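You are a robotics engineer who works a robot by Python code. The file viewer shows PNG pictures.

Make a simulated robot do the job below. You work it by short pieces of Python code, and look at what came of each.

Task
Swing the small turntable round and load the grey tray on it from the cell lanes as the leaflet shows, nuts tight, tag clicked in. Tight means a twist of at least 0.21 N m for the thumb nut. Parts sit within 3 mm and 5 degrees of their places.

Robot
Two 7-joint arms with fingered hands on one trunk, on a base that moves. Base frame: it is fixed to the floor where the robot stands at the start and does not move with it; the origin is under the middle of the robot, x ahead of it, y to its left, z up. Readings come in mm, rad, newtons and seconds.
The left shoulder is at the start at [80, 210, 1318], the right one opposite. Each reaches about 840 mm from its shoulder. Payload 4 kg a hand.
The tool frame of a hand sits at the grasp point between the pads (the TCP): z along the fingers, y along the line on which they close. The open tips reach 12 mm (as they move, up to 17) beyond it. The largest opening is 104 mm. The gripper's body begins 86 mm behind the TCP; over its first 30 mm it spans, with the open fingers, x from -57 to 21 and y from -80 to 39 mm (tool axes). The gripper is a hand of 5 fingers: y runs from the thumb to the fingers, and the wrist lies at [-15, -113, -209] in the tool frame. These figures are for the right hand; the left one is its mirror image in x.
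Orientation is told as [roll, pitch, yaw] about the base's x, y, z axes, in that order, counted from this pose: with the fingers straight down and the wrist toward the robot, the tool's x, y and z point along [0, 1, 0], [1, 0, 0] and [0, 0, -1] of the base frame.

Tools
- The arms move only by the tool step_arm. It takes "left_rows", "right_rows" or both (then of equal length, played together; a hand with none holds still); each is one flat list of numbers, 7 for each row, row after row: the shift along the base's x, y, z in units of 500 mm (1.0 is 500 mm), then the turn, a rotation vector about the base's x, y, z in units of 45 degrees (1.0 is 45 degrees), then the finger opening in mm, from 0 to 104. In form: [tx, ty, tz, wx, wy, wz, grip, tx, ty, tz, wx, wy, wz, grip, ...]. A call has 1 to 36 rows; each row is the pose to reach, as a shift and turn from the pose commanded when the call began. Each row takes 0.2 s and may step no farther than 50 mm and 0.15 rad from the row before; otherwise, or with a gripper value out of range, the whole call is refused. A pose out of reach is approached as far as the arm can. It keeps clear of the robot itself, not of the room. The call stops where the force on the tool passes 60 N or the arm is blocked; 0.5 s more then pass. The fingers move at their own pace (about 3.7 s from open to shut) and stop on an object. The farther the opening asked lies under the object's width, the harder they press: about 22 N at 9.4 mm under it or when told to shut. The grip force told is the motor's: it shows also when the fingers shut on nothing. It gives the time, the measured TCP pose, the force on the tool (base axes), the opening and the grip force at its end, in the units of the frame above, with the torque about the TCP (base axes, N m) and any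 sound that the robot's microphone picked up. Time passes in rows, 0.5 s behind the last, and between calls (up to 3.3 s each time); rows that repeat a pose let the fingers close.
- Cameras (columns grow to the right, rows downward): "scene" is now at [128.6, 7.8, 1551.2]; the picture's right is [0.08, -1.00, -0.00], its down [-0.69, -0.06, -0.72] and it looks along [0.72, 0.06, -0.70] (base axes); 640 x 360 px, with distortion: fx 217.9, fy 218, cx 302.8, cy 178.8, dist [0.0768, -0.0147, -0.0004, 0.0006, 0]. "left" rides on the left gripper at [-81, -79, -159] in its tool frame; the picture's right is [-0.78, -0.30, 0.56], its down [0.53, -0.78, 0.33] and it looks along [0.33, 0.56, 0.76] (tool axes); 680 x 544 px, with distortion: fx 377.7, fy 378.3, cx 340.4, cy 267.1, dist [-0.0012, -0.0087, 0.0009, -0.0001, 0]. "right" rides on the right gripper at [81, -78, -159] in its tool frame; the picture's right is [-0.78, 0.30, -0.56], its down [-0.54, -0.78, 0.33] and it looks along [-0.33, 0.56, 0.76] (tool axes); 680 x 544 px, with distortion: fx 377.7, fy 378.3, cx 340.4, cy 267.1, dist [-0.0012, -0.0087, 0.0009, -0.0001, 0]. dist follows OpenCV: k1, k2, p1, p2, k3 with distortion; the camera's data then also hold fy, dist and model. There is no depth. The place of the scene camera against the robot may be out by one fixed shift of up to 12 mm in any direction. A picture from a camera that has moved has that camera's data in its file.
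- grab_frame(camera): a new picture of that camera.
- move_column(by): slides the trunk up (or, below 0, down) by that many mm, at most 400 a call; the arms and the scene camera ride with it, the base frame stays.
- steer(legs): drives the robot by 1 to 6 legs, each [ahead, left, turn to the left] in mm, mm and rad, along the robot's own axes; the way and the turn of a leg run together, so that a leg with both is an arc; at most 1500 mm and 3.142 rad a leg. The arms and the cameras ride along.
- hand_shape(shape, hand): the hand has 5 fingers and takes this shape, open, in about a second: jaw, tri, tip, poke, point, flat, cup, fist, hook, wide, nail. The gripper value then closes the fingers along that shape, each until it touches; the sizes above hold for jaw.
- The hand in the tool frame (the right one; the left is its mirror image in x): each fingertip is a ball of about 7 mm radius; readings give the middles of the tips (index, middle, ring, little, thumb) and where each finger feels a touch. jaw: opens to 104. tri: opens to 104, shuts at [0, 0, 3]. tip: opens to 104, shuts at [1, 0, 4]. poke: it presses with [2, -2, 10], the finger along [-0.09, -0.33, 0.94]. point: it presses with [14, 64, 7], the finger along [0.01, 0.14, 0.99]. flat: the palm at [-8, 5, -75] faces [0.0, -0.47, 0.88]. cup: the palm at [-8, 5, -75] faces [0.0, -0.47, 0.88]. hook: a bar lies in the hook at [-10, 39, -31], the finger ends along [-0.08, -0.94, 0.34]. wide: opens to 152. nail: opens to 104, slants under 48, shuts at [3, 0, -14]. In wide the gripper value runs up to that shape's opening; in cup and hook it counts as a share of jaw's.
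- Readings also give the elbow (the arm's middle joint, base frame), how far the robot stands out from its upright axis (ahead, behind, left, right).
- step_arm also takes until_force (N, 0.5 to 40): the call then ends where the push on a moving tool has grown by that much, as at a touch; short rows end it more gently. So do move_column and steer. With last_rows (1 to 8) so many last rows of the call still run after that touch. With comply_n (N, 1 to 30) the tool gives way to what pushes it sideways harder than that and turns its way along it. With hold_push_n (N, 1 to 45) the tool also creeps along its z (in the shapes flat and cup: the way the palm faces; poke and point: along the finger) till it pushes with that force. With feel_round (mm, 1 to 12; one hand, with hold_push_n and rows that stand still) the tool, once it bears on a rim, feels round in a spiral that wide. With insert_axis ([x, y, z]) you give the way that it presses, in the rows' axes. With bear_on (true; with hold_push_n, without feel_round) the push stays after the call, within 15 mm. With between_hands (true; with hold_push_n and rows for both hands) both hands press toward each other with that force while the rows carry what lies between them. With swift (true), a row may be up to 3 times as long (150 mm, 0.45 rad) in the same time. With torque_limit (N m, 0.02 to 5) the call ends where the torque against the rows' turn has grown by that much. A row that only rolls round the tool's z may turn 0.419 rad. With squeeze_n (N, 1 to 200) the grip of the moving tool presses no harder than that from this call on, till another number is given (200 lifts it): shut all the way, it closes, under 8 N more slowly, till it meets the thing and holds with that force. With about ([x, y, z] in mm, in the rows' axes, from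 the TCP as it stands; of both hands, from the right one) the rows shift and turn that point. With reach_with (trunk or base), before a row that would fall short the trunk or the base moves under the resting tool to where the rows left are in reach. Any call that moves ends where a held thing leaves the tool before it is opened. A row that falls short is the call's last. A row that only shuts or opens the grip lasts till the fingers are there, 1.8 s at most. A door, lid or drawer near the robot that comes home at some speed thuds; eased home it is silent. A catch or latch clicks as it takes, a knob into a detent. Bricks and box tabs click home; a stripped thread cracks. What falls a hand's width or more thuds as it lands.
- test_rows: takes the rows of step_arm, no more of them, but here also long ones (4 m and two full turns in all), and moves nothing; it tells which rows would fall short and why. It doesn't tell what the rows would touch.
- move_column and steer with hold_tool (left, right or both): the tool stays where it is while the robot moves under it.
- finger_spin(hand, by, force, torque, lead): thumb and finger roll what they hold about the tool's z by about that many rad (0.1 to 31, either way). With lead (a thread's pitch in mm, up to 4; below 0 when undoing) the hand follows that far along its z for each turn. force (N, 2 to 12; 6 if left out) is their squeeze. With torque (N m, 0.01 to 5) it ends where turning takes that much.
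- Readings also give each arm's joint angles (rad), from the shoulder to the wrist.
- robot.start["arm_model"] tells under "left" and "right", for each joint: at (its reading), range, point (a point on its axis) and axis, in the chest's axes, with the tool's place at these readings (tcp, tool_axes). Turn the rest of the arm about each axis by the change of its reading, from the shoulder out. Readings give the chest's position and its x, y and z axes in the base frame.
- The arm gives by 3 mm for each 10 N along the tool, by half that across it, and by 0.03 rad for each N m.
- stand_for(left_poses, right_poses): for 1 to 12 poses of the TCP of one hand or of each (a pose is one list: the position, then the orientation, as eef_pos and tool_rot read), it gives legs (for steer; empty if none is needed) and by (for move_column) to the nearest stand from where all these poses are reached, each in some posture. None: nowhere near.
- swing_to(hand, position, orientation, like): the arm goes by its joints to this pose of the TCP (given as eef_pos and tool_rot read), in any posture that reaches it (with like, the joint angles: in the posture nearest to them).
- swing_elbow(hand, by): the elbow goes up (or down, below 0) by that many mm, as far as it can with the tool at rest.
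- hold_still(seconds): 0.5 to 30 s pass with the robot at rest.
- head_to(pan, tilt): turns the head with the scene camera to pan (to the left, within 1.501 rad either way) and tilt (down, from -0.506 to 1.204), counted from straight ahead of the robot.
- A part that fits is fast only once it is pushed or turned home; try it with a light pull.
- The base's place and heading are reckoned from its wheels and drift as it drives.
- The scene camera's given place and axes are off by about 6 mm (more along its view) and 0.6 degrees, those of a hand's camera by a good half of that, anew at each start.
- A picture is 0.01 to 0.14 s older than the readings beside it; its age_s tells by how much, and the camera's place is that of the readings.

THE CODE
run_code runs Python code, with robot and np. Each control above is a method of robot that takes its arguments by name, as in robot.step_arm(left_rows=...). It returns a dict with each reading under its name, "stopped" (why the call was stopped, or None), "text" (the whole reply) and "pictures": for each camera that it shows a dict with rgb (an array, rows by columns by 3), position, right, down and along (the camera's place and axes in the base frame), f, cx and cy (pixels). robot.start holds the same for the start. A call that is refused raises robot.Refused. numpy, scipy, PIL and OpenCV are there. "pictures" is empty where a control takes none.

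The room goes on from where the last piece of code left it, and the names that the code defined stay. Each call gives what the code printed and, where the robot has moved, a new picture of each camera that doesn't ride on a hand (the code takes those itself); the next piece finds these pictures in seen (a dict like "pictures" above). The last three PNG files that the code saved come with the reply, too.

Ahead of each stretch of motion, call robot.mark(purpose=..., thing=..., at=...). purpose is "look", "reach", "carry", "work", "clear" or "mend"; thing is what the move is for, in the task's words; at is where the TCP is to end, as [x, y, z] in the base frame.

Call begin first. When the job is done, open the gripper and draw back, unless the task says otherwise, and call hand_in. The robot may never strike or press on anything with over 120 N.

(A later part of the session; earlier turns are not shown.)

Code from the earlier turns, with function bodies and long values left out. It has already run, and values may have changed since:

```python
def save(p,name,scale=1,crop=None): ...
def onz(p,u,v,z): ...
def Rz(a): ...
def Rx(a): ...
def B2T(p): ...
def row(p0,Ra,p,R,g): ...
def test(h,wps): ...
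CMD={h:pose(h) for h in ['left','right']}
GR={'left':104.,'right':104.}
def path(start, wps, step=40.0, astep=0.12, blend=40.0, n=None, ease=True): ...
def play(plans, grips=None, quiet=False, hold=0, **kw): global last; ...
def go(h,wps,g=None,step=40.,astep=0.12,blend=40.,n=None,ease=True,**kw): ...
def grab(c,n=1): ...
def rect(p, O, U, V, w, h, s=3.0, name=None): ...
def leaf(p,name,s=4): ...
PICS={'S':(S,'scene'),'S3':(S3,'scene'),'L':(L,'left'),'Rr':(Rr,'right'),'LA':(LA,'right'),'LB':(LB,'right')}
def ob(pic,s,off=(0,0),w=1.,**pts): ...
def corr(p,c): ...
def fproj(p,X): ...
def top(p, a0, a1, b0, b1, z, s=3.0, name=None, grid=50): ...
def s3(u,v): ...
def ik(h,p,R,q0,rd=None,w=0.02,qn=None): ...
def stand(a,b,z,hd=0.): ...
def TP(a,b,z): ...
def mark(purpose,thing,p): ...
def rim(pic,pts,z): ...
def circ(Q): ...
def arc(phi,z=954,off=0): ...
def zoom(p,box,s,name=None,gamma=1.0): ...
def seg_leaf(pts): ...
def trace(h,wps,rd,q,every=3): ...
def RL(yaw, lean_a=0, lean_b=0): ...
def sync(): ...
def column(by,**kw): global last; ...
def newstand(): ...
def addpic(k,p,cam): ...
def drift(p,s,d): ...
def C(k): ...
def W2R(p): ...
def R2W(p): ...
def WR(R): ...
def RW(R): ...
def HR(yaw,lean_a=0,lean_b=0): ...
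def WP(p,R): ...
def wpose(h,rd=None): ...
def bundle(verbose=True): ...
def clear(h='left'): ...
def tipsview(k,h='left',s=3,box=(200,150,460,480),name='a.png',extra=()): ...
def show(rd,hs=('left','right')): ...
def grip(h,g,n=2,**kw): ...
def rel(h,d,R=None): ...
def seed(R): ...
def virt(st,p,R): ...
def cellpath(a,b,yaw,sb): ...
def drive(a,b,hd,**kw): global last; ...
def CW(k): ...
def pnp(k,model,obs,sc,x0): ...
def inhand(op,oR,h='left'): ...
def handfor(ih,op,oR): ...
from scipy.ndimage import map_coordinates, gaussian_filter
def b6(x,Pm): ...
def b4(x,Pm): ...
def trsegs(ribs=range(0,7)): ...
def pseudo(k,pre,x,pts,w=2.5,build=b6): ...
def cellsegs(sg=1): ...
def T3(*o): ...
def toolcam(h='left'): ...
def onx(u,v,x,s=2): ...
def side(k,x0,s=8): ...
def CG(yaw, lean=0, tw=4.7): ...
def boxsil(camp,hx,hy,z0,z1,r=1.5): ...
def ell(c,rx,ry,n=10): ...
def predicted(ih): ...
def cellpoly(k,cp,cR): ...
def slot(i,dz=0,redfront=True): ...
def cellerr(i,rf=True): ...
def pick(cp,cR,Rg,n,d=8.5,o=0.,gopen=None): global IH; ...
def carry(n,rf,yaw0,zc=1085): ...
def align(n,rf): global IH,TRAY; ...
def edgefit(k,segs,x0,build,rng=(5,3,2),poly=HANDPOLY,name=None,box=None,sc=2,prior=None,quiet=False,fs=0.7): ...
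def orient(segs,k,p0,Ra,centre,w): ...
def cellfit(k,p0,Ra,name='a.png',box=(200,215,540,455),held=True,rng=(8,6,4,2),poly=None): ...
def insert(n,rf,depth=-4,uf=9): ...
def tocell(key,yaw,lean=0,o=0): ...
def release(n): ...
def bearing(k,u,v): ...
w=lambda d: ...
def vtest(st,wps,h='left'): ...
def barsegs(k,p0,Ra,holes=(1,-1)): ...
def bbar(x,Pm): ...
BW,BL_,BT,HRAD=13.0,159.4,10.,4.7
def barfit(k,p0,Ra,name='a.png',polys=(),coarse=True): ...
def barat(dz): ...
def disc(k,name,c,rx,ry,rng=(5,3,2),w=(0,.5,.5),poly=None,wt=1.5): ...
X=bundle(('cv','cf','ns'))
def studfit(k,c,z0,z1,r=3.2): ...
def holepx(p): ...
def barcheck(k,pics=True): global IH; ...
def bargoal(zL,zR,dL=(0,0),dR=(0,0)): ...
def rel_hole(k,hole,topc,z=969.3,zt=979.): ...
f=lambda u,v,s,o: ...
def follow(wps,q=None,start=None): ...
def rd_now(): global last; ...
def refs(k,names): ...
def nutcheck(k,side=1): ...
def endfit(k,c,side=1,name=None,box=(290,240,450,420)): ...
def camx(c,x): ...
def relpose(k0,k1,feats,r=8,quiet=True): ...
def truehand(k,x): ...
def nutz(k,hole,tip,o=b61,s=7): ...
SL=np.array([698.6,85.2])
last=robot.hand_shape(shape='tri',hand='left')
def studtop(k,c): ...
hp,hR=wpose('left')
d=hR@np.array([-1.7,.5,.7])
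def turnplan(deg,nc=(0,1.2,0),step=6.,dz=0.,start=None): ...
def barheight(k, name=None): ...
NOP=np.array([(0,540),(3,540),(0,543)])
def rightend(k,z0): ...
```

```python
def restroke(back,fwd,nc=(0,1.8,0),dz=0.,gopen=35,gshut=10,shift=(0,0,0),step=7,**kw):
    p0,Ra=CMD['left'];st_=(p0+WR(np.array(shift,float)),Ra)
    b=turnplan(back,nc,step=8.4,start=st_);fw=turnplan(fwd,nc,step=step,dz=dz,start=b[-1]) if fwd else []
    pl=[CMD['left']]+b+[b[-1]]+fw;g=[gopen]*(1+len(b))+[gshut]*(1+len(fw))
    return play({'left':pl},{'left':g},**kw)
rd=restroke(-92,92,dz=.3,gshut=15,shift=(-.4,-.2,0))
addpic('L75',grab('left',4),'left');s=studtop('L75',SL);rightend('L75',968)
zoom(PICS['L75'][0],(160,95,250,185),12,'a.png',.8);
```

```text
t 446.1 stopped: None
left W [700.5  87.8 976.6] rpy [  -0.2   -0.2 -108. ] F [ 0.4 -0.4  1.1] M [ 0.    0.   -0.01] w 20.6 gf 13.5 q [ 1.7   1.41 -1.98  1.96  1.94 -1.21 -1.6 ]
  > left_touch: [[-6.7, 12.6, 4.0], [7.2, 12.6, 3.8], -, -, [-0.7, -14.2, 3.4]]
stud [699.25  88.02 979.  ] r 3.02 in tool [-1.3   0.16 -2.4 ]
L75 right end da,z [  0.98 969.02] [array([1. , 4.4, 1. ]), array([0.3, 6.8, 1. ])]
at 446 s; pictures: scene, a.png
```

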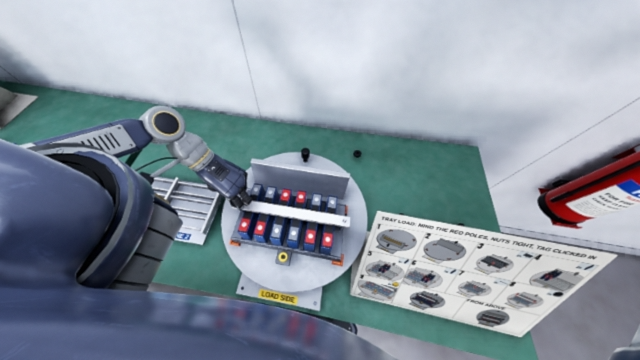

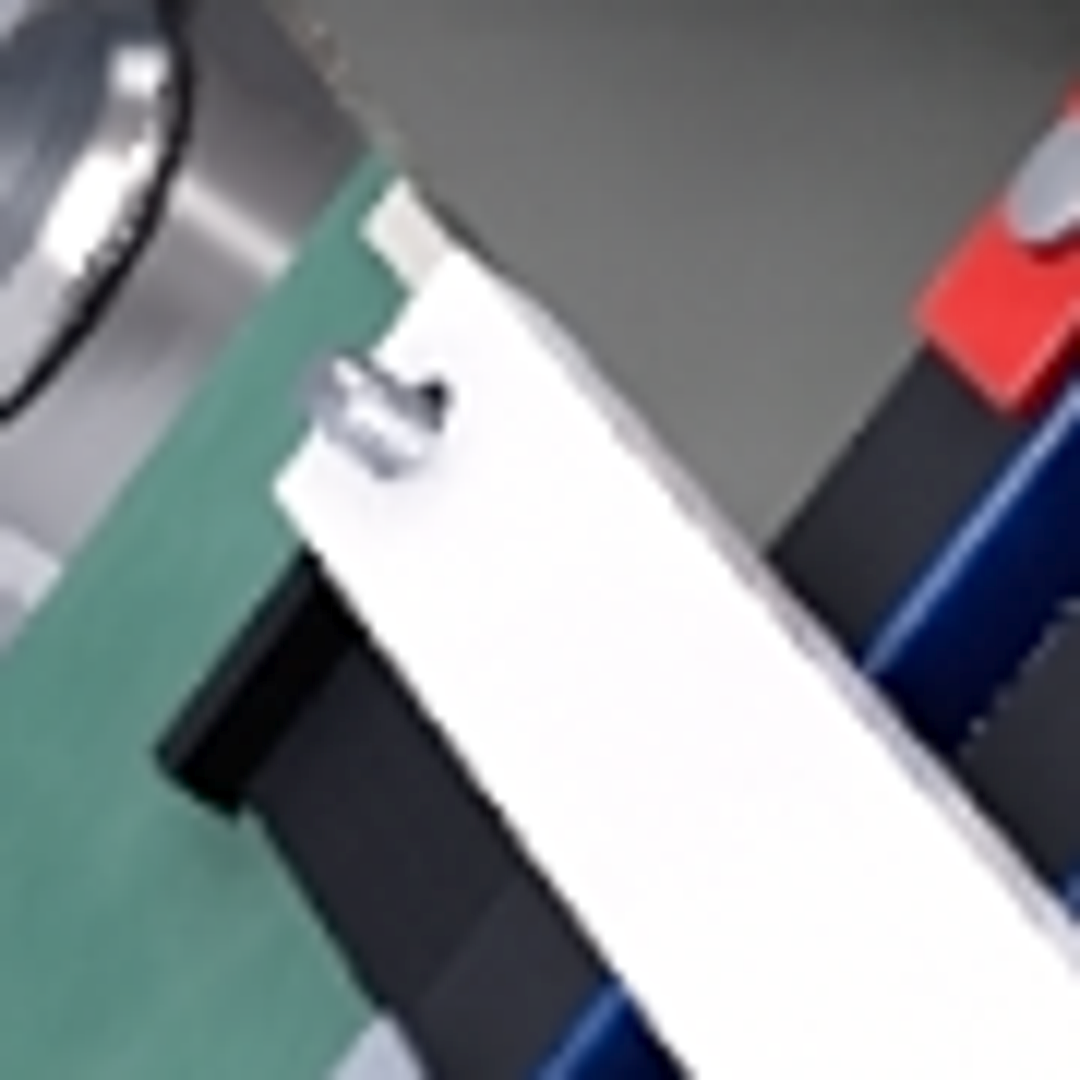

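```python
rd=restroke(-75,75,dz=.3,gshut=15)
addpic('L76',grab('left',4),'left');s=studtop('L76',SL);rightend('L76',966)
zoom(PICS['L76'][0],(160,95,250,185),12,'a.png',.8);zoom(PICS['L76'][0],(290,240,450,420),7,'b.png',.7);
```

```text
t 453.1 stopped: None
left W [700.4  88.2 976.3] rpy [  -0.2    0.  -107.7] F [-0.9 -1.4  0.6] M [-0.03  0.03 -0.01] w 22.2 gf 15.1 q [ 1.71  1.4  -1.97  1.96  1.93 -1.21 -1.59]
  > left_touch: [[-5.7, 14.1, 4.1], [8.3, 13.6, 4.2], -, -, [1.1, -12.6, 3.1]]
stud [700.13  85.94 979.  ] r 3.04 in tool [ 0.44  2.27 -2.7 ]
L76 right end da,z [  1.46 970.44] [array([1.4, 1.6, 1. ]), array([0.9, 3.7, 1. ])]
at 453 s; pictures: scene, a.png, b.png
```

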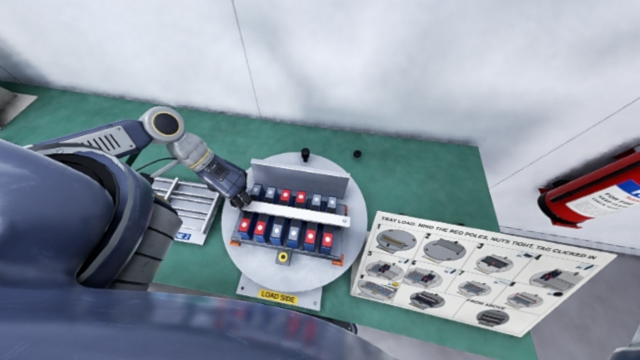

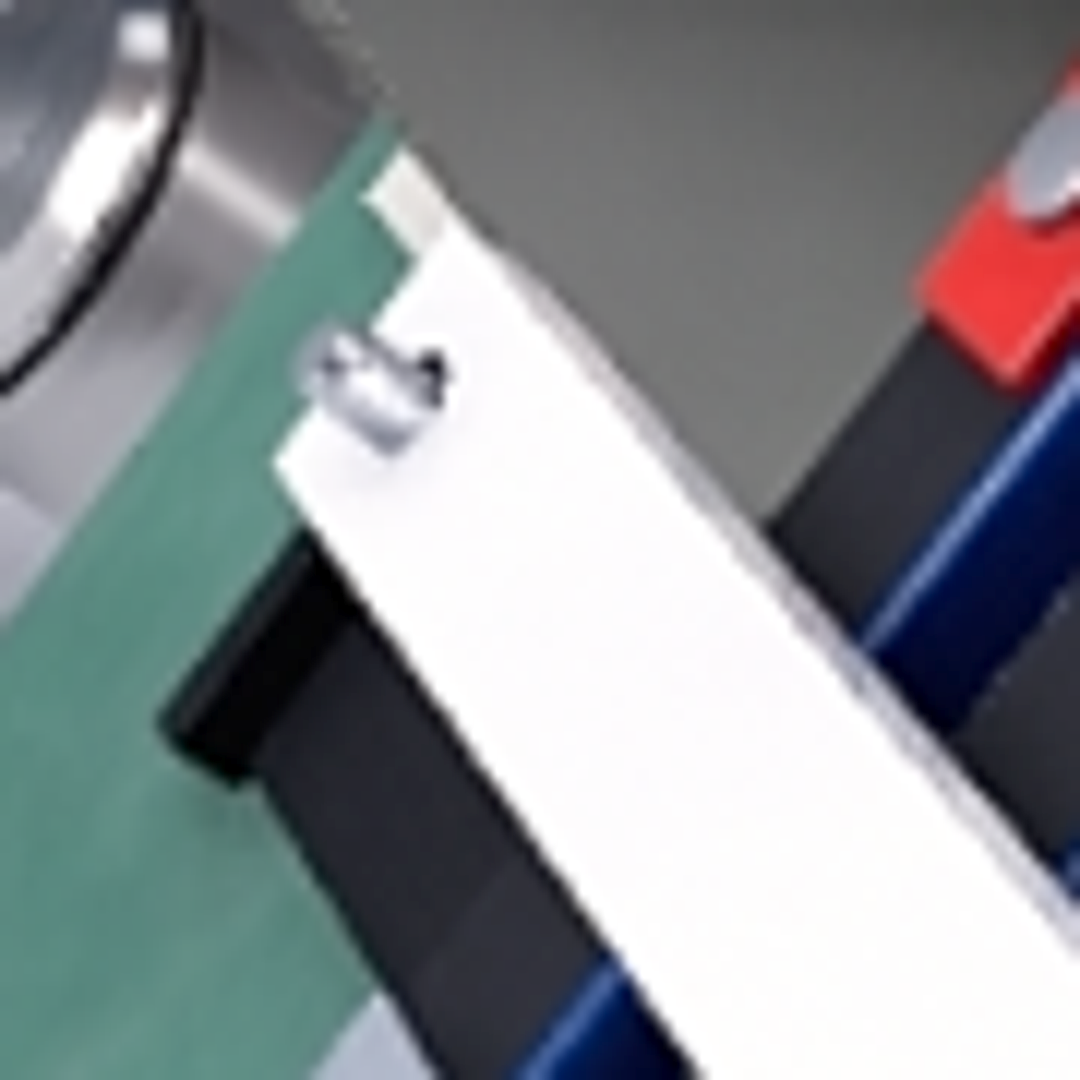

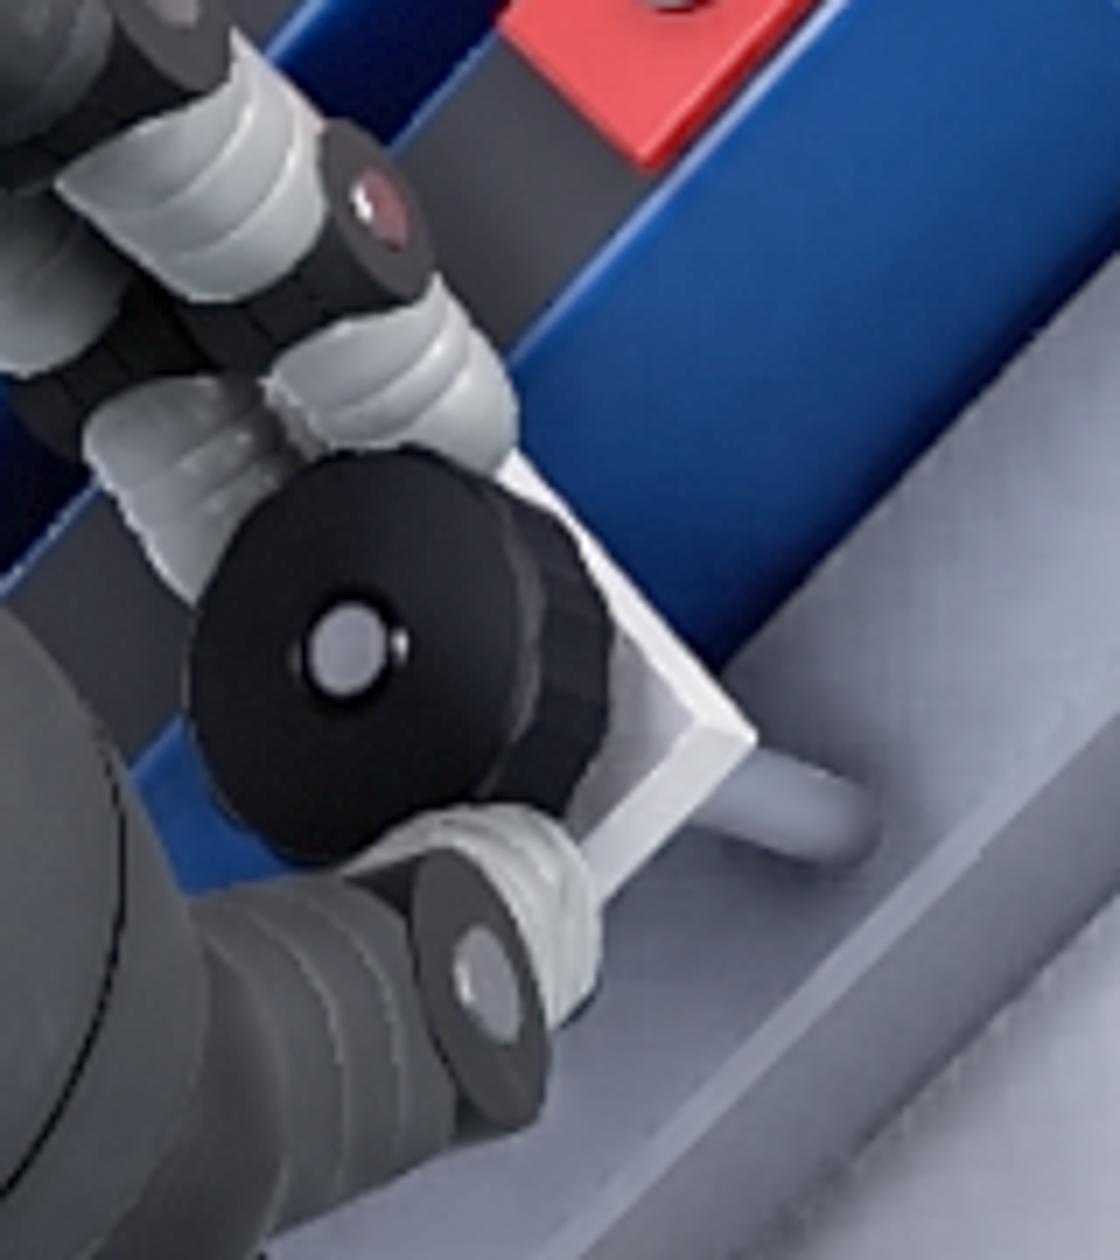

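```python
sync();hp,hR=wpose('left')
Rq=HR(-45);PR=np.array([696.,-170.,987.])
wps=[WP(hp+[0,0,42],hR),WP((700,-30,1025),HR(-95)),WP(PR+[0,0,30],Rq),WP(PR,Rq)]
print(test('left',wps).split('\n')[0],follow(wps,q=np.array(last['left_joint angles'])))
mark('mend','bar',W2R(PR-[0,0,5]))
pl=[CMD['left']]+path(CMD['left'],wps,step=28,astep=.12,blend=15)
rd=play({'left':pl},{'left':[36,36,36,36]+[4]*(len(pl)-4)});clear()
print(last['left_fingertips'],last.get('left_touch'))
addpic('L77',grab('left',5),'left');save(PICS['L77'][0],'l.png',2)
u=fproj(CW('L77'),np.array([695.8,-206.3,972]))[0];b77=(int(u[0])-45,int(u[1])-45,int(u[0])+45,int(u[1])+45);print(b77);zoom(PICS['L77'][0],b77,12,'a.png');
```

```text
every row is in reach (array([ 0.85 ,  0.787, -1.972,  2.289,  0.249, -1.407,  0.861]), np.float64(0.17), np.float64(0.0))
t 457.8 stopped: None
left W [ 697.3 -171.1  986.2] rpy [  0.1   0.  -45.2] F [0.4 0.1 0. ] M [-0.04 -0.05  0.01] w 3.5 gf 0.0 q [ 0.79  0.89 -2.    2.3   0.27 -1.38  0.98]
elbowW [ 695.  206. 1129.] wristW [ 624.  -79. 1197.] leaflet gap [424. 232. 172.]
[[-7.6, 8.9, 3.4], [9.6, 8.9, 3.8], [25.0, -7.2, -55.1], [36.0, -7.9, -62.0], [-0.7, -9.7, 2.8]] None
(338, 231, 428, 321)
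at 458 s; pictures: scene, l.png, a.png
```

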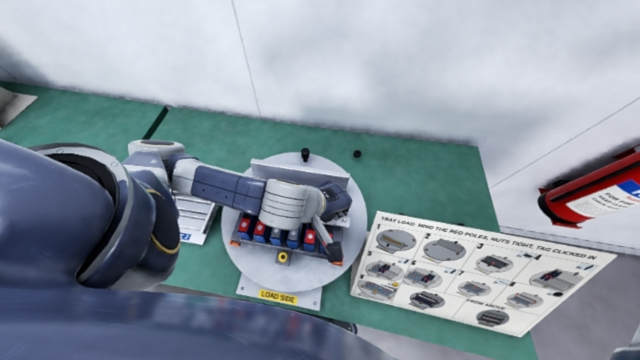

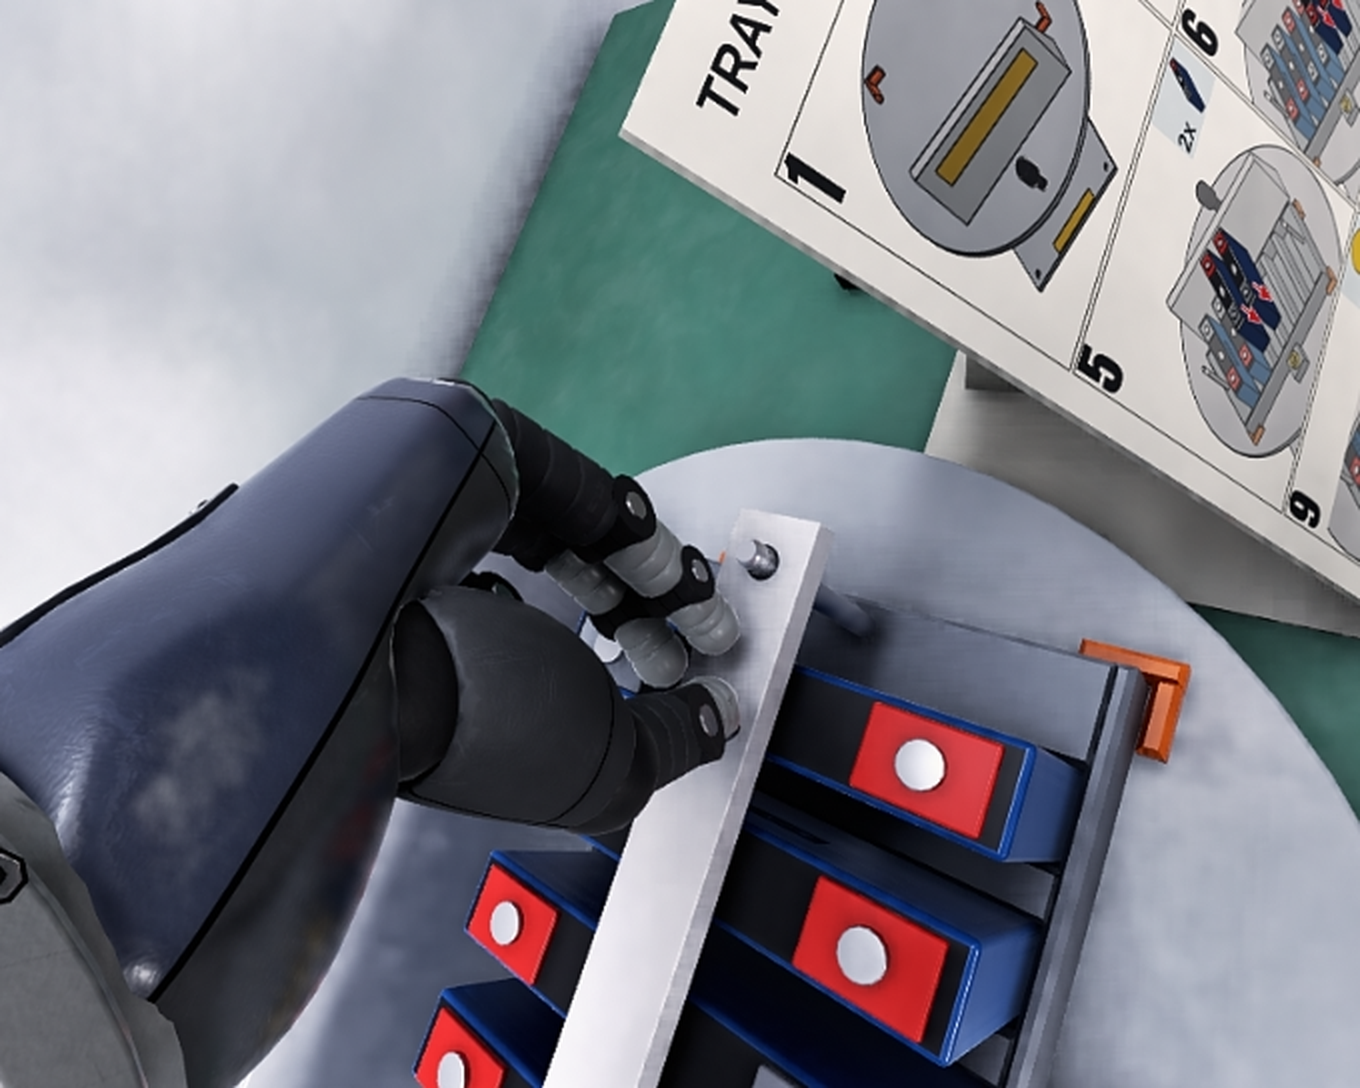

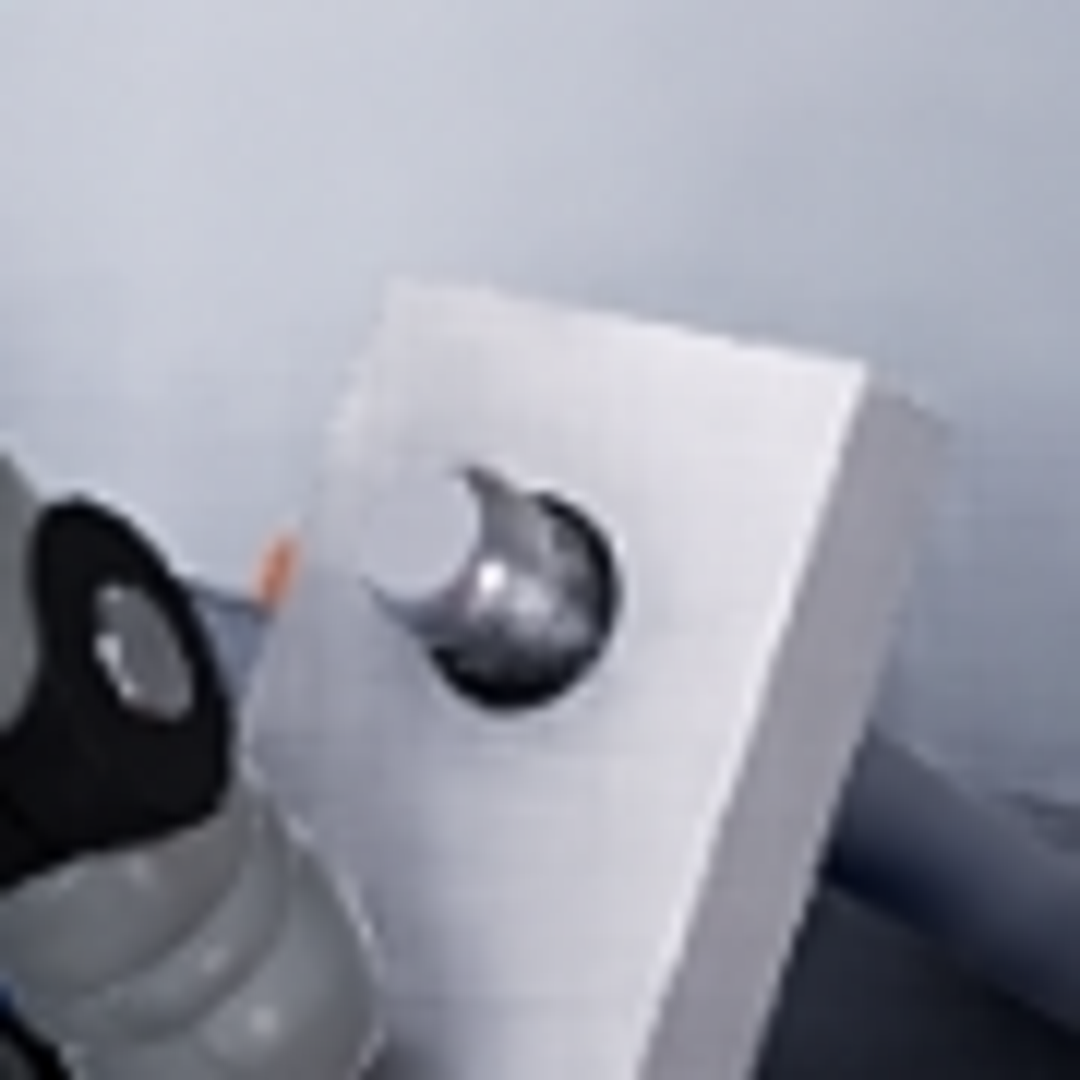

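```python
rel_hole('L77',f(523,602,12,b77),f(419,533,12,b77),z=970.2)
sync()
pl=[rel('left',(0,0,-2)),rel('left',(0,0,-4)),rel('left',(0,0,-4.5))]+[rel('left',(0,0,-4.5))]*2+[rel('left',(2.6*s,-0.8*s,-4.5)) for s in np.linspace(1/6,1,6)]
rd=play({'left':pl},hold=4,hold_push_n=3)
addpic('L78',grab('left',5),'left')
zoom(PICS['L78'][0],b77,12,'a.png');
```

```text
L77 [ 697.29 -204.09  970.2 ] [ 697.77 -204.35  979.  ] n [0.28 0.96] across 0.11 along -0.53 slope 0.6751057201847446
t 461.3 stopped: None
left W [ 698.5 -170.9  976.5] rpy [  0.2   0.  -45.3] F [ 0.5 -1.1  3.2] M [-0.    0.04  0.04] w 4.5 gf 0.1 q [ 0.81  0.89 -2.03  2.27  0.24 -1.34  0.98]
  > left_mean force: [-0.12, -0.4, 1.96]
  > left_touch: [[-7.2, 9.7, 12.2], -, -, -, [-3.6, -13.3, 12.0]]
  > right_mean force: [-0.23, -0.16, 0.19]
at 461 s; pictures: scene, a.png
```

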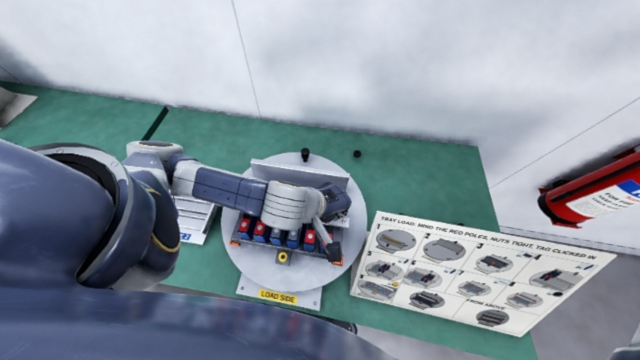

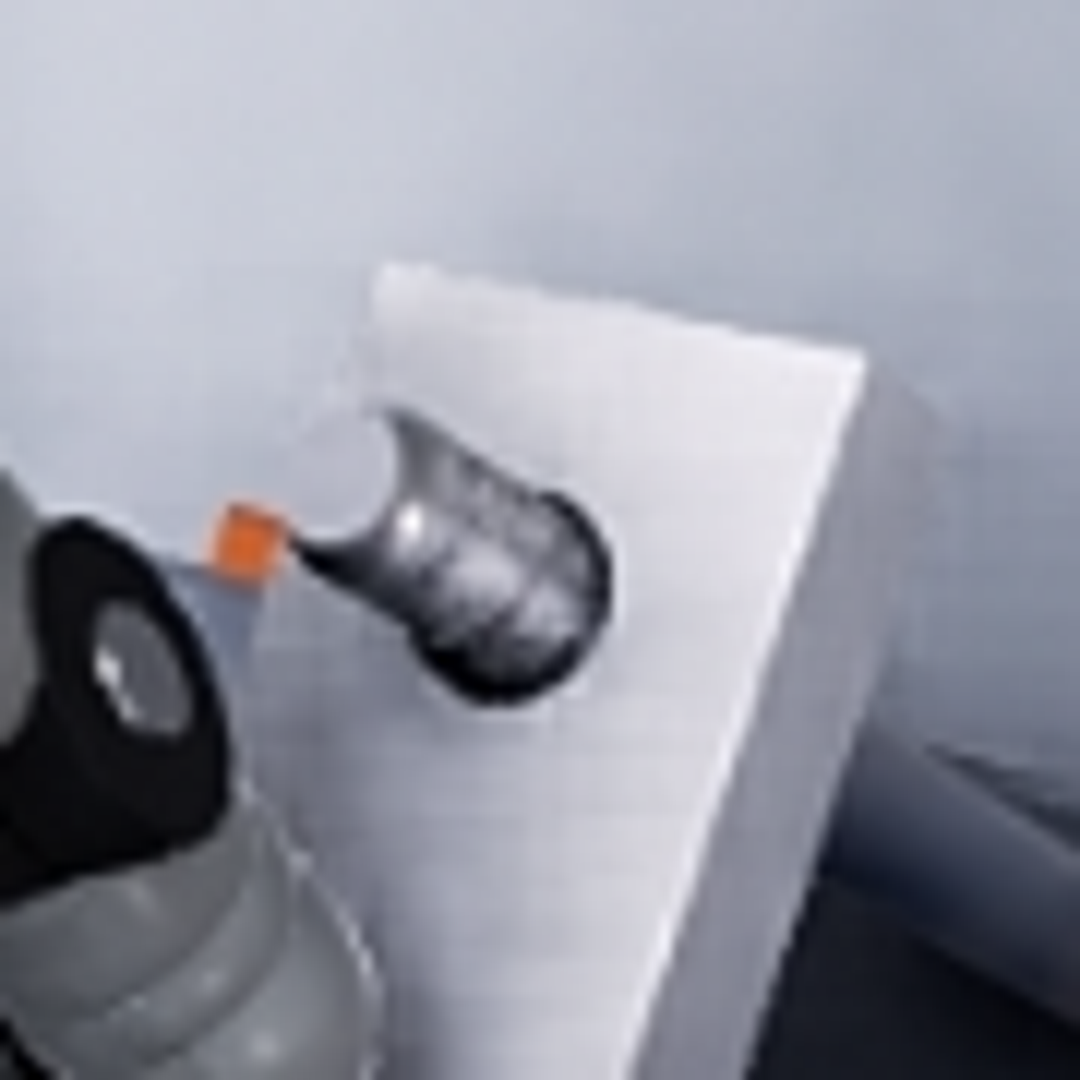

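```python
rel_hole('L78',f(511,597,12,b77),f(340,470,12,b77),z=963.7)
sync();hp,hR=wpose('left');Rn=HR(-30);N2=np.array([1040.5,-252.5])
wps=[WP(hp+[0,0,60],hR),WP((860,-185,1040),HR(-38)),WP((1000,-240,1000),Rn),WP((*N2,920),Rn),WP((*N2,875),Rn)]
print(test('left',wps+[WP((*N2,811),Rn)]).split('\n')[0],follow(wps+[WP((*N2,811),Rn)],q=np.array(last['left_joint angles'])))
mark('reach','thumb nut',W2R((*N2,813)))
pl=path(CMD['left'],wps,step=38,blend=25)
rd=play({'left':pl},{'left':[4,4]+[60]*(len(pl)-2)});clear()
last=robot.hand_shape(shape='tip',hand='left');GR['left']=104;show(last,['left'])
addpic('L80',grab('left',5),'left');save(PICS['L80'][0],'l.png',2)
u=fproj(CW('L80'),np.array([*N2,810]))[0];b80=(int(u[0])-45,int(u[1])-45,int(u[0])+45,int(u[1])+45);print(b80);zoom(PICS['L80'][0],b80,12,'a.png',.55)
addpic('S80',grab('scene',8),'scene');barheight('S80');zoom(PICS['S80'][0],(220,180,360,250),9,'c.png');
```

```text
L78 [ 697.41 -205.92  963.7 ] [ 697.45 -206.66  979.  ] n [0.28 0.96] across 0.7 along -0.25 slope 0.6779456056097566
every row is in reach (array([-0.077,  0.978, -1.323,  0.42 ,  0.864, -0.503,  0.354]), np.float64(0.24), np.float64(0.0))
t 465.3 stopped: None
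left W [1041.4 -251.2  873.9] rpy [  0.2  -0.1 -29.8] F [ 0.1  0.1 -0.5] M [-0.    0.01  0.03] w 60.0 gf 0.0 q [ 0.09  1.02 -1.33  0.74  0.73 -0.72  0.48]
elbowW [ 765.   49. 1149.] wristW [ 948. -181. 1085.] leaflet gap [327. 253. 269.]
t 466.2 stopped: None
left W [1041.7 -251.   874.1] rpy [  0.2  -0.1 -29.7] F [-0.7 -0.4 -0.2] M [-0.01  0.03  0.  ] w 98.7 gf 0.0 q [ 0.09  1.02 -1.33  0.74  0.73 -0.72  0.48]
(359, 310, 449, 400)
bar lift at b=-170,-127,-82: [2.0, 2.6, 2.5]
at 466 s; pictures: scene, l.png, a.png, c.png
```

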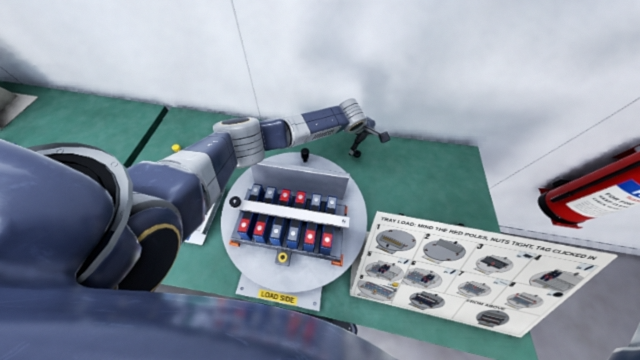

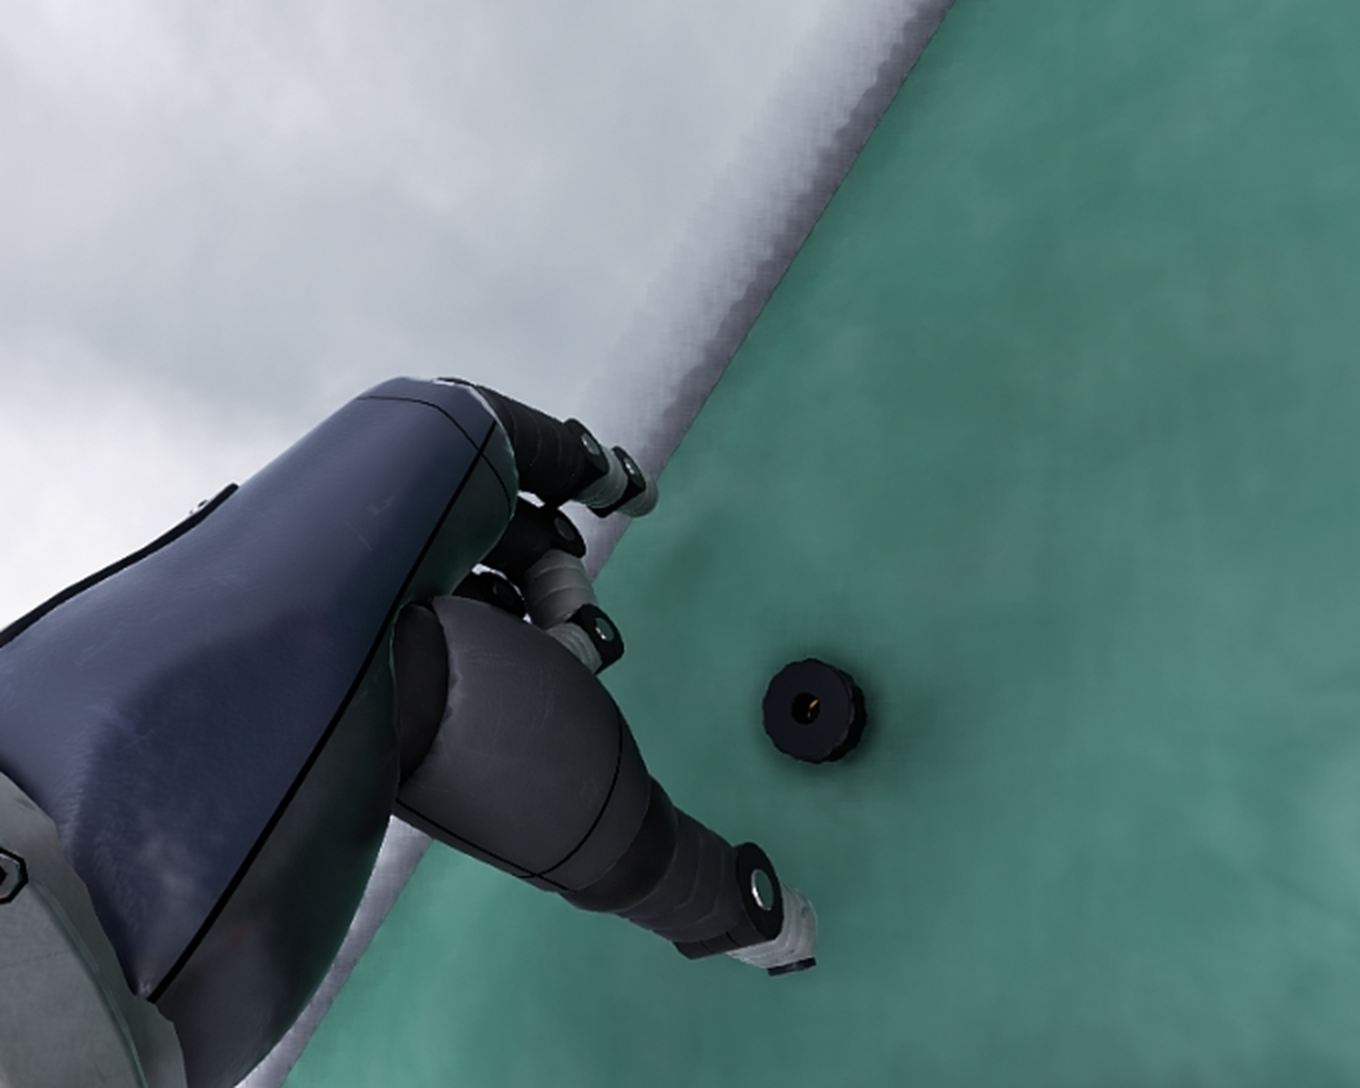

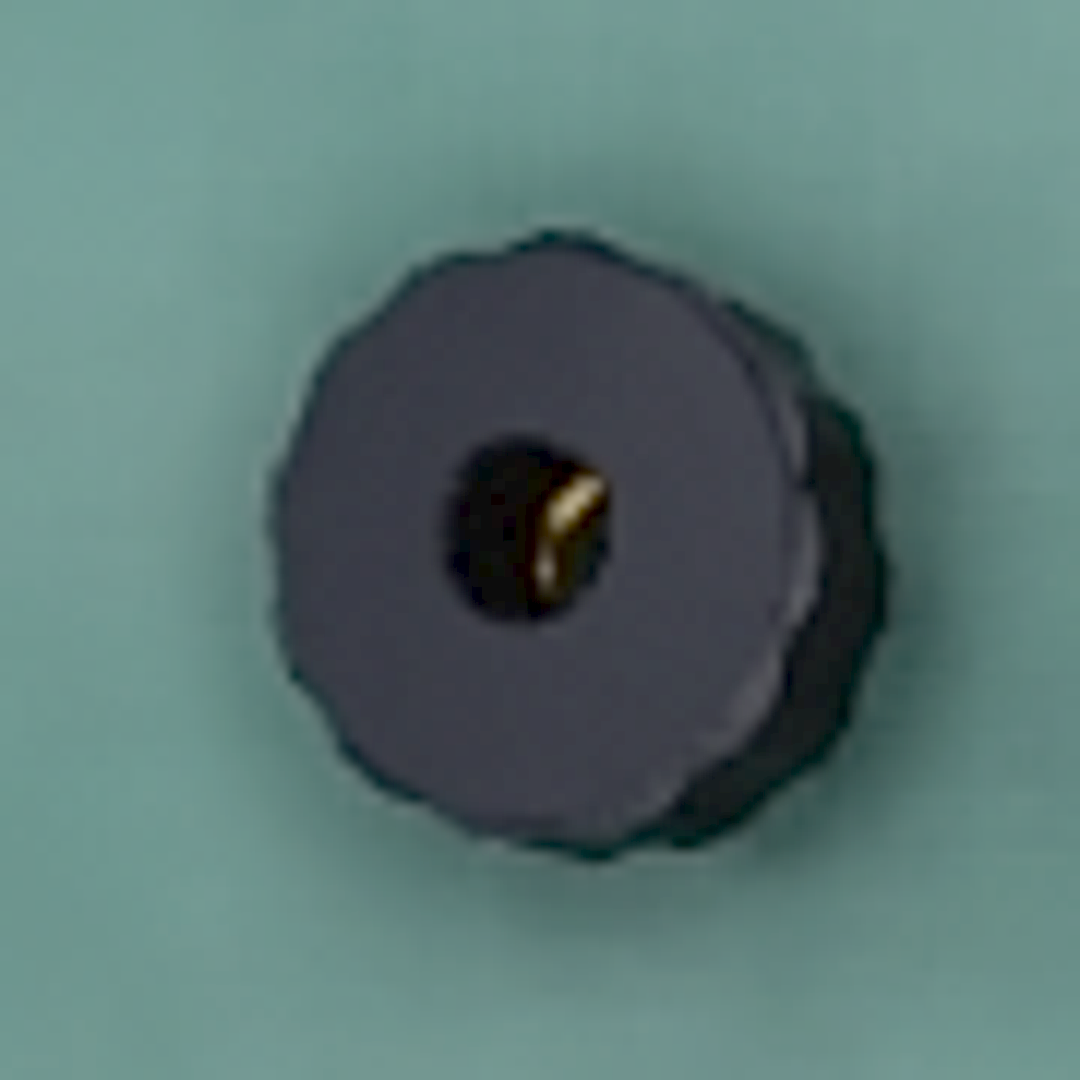

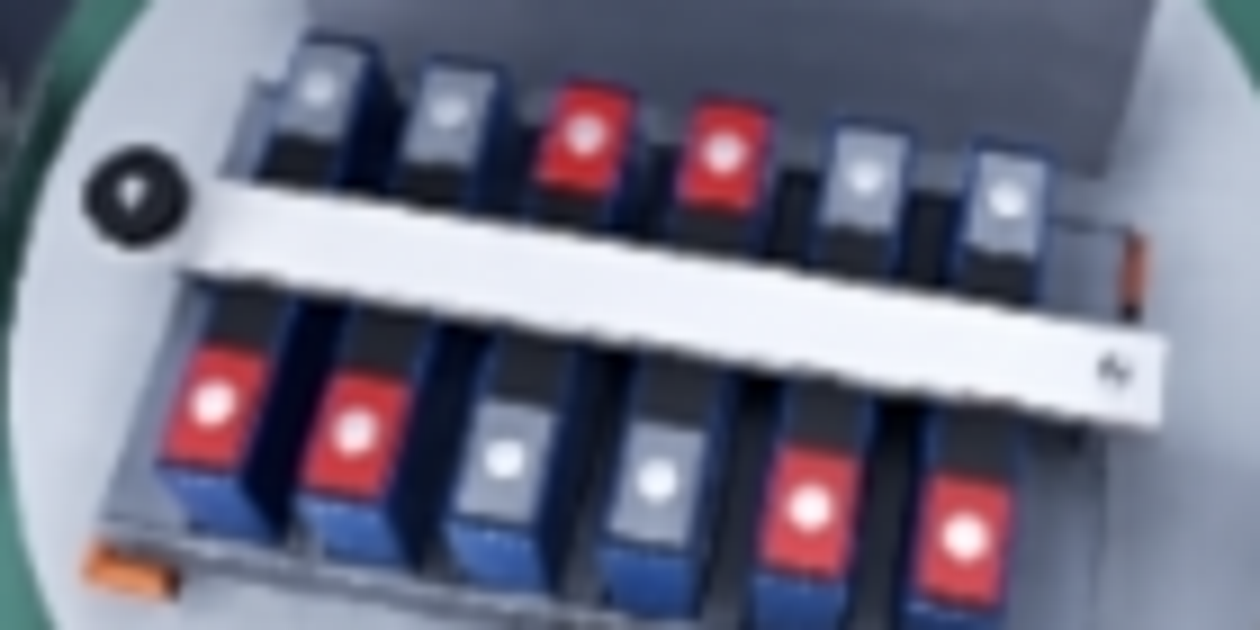

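```python
c=onz(CW('L80'),*f(526,530,12,b80),813.3);print(c)
pl=path(CMD['left'],[WP((c[0]-.5,c[1]-.5,850),Rn),WP((c[0]-.5,c[1]-.5,818),Rn)],step=7.5,blend=10)
rd=play({'left':pl},{'left':42},hold=1);print(last['left_fingertips'],last.get('left_touch'))
def nutfit(k,c,zt,name='b.png'):
    # outline of the nut (dark on lighter ground): returns the top centre
    cam=CW(k)['position'];d=np.arctan2(*(c[:2]-cam[:2])[::-1]);sg=[]
    for t0,z in ((d,-1.),(d+np.pi,-10.5)):
        t=t0+np.radians(np.linspace(-80,80,13));P_=np.c_[15.4*np.cos(t),15.4*np.sin(t),0*t+z];sg+=[(P_[i],P_[i+1],0) for i in range(12)]
    sg=orient(sg,k,np.r_[c[:2],zt],np.eye(3),(0,0,-5),(-.33,-.33,-.33))
    x=edgefit(k,sg,[0,0,1],lambda x,Pm:Pm*x[2]+[c[0]+x[0],c[1]+x[1],zt],rng=(6,4,2.5),poly=NOP,quiet=True,name=name,box=(290,240,450,420),sc=7)
    r=np.array([c[0]+x[0],c[1]+x[1],zt]);hp,hR=wpose('left');print(k,'nut',r.round(2),'scale',x[2].round(3),'in tool',(hR.T@(r-hp)).round(2));return r
nutfit('L61',np.array([907.1,321.4]),813.3,None)
addpic('L81',grab('left',5),'left');c2=nutfit('L81',c,813.3)
```

```text
[1040.567 -252.884  813.3  ]
t 468.6 stopped: None
left W [1041.1 -255.   818. ] rpy [  0.1   0.  -29.8] F [ 0.2 -0.1  0. ] M [-0.01 -0.01 -0.01] w 40.3 gf 0.0 q [-0.04  0.96 -1.29  0.51  0.76 -0.55  0.42]
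[[0.1, 27.9, 3.6], [9.0, -3.6, -46.7], [25.0, -7.2, -55.1], [36.6, -8.6, -61.2], [-0.2, -28.7, 2.9]] None
L61 nut [907.21 321.62 813.3 ] scale 1.004 in tool [ 433.66 -402.92    5.57]
L81 nut [1041.57 -253.91  813.3 ] scale 1.009 in tool [ 1.18 -0.11  4.7 ]
at 469 s; pictures: scene, b.png
```

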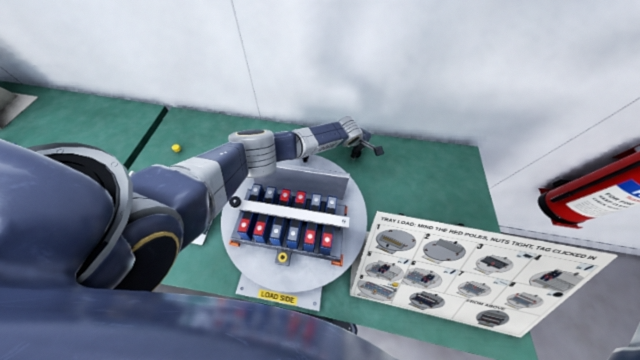

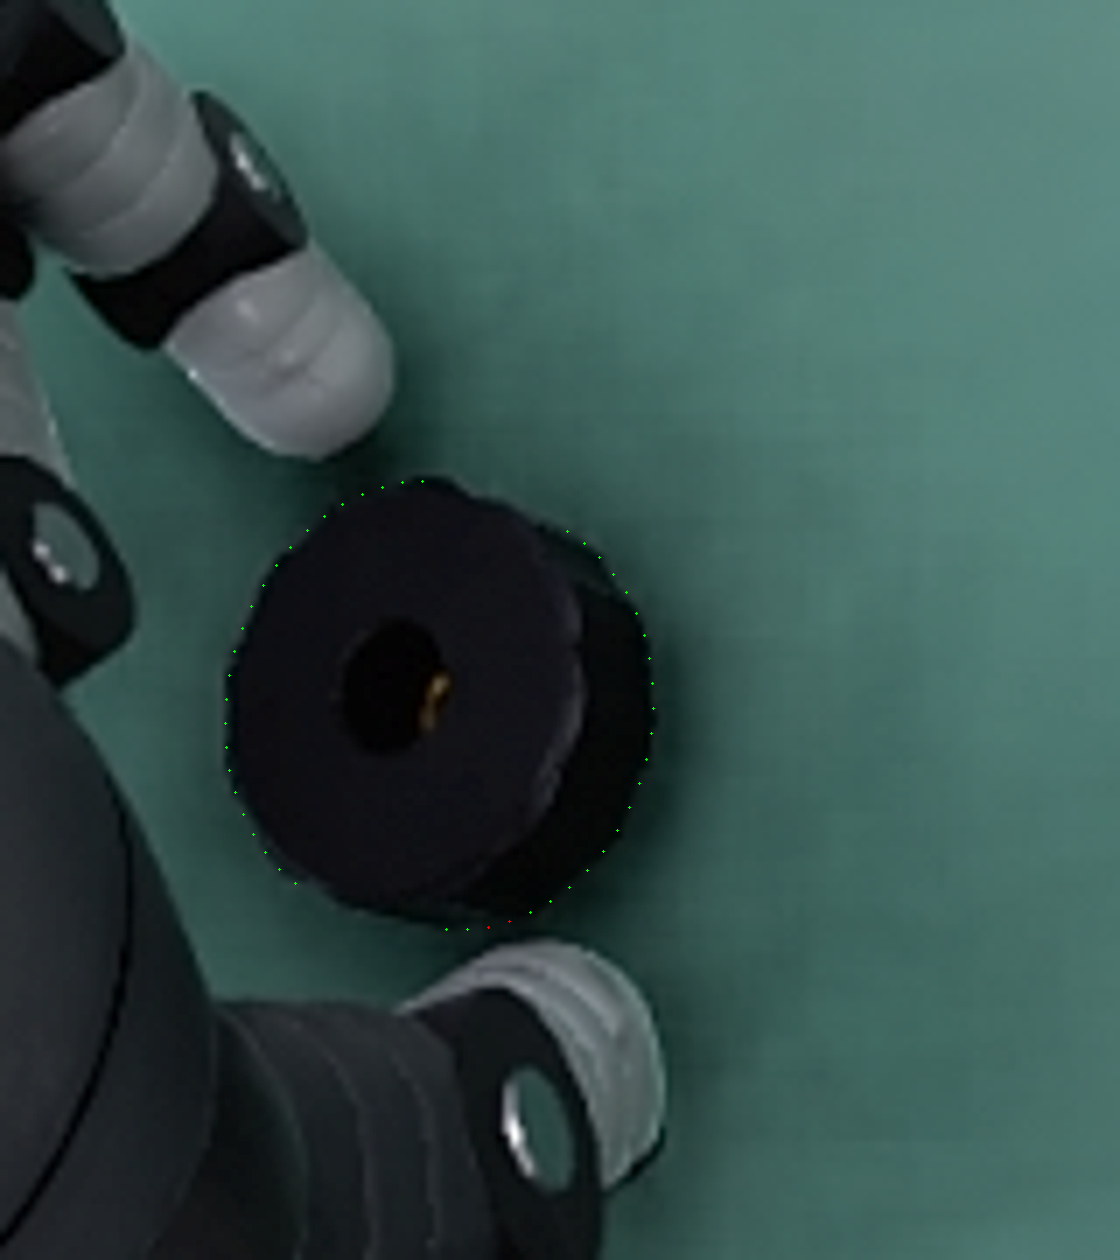

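```python
sync();hp,hR=wpose('left');d=hR@np.array([.5,-.3,4.8])
rd=go('left',[rel('left',d)],step=3,until_force=3)
rd=grip('left',0,2,squeeze_n=8)
print(last['left_fingertips'],last.get('left_touch'))
addpic('L82',grab('left',5),'left');c2=nutfit('L82',c2,813.3)
```

```text
t 469.4 stopped: None
left W [1040.8 -252.4  812.8] rpy [  0.1   0.  -29.7] F [ 0.4  0.2 -0.1] M [-0.02  0.01  0.  ] w 40.3 gf 0.0 q [-0.05  0.96 -1.29  0.48  0.77 -0.53  0.4 ]
t 471.1 stopped: None
left W [1040.9 -252.6  812.9] rpy [  0.2  -0.1 -29.7] F [-0.3 -0.4  0.6] M [-0.01  0.01 -0.03] w 27.4 gf 8.3 q [-0.05  0.96 -1.29  0.48  0.77 -0.53  0.4 ]
  > left_mean force: [-0.03, 0.12, 0.2]
  > left_touch: [[-2.0, 14.3, 3.0], -, -, -, [-1.2, -13.6, 3.3]]
  > right_mean force: [0.02, 0.18, 0.01]
[[-0.7, 19.6, 3.8], [9.3, -3.8, -54.1], [24.6, -8.1, -61.9], [36.1, -7.2, -67.3], [1.2, -20.0, 2.9]] [[-2.0, 14.3, 3.0], None, None, None, [-1.2, -13.6, 3.3]]
L82 nut [1043.24 -253.25  813.3 ] scale 1.024 in tool [ 0.56  2.38 -0.39]
at 471 s; pictures: scene, b.png
```

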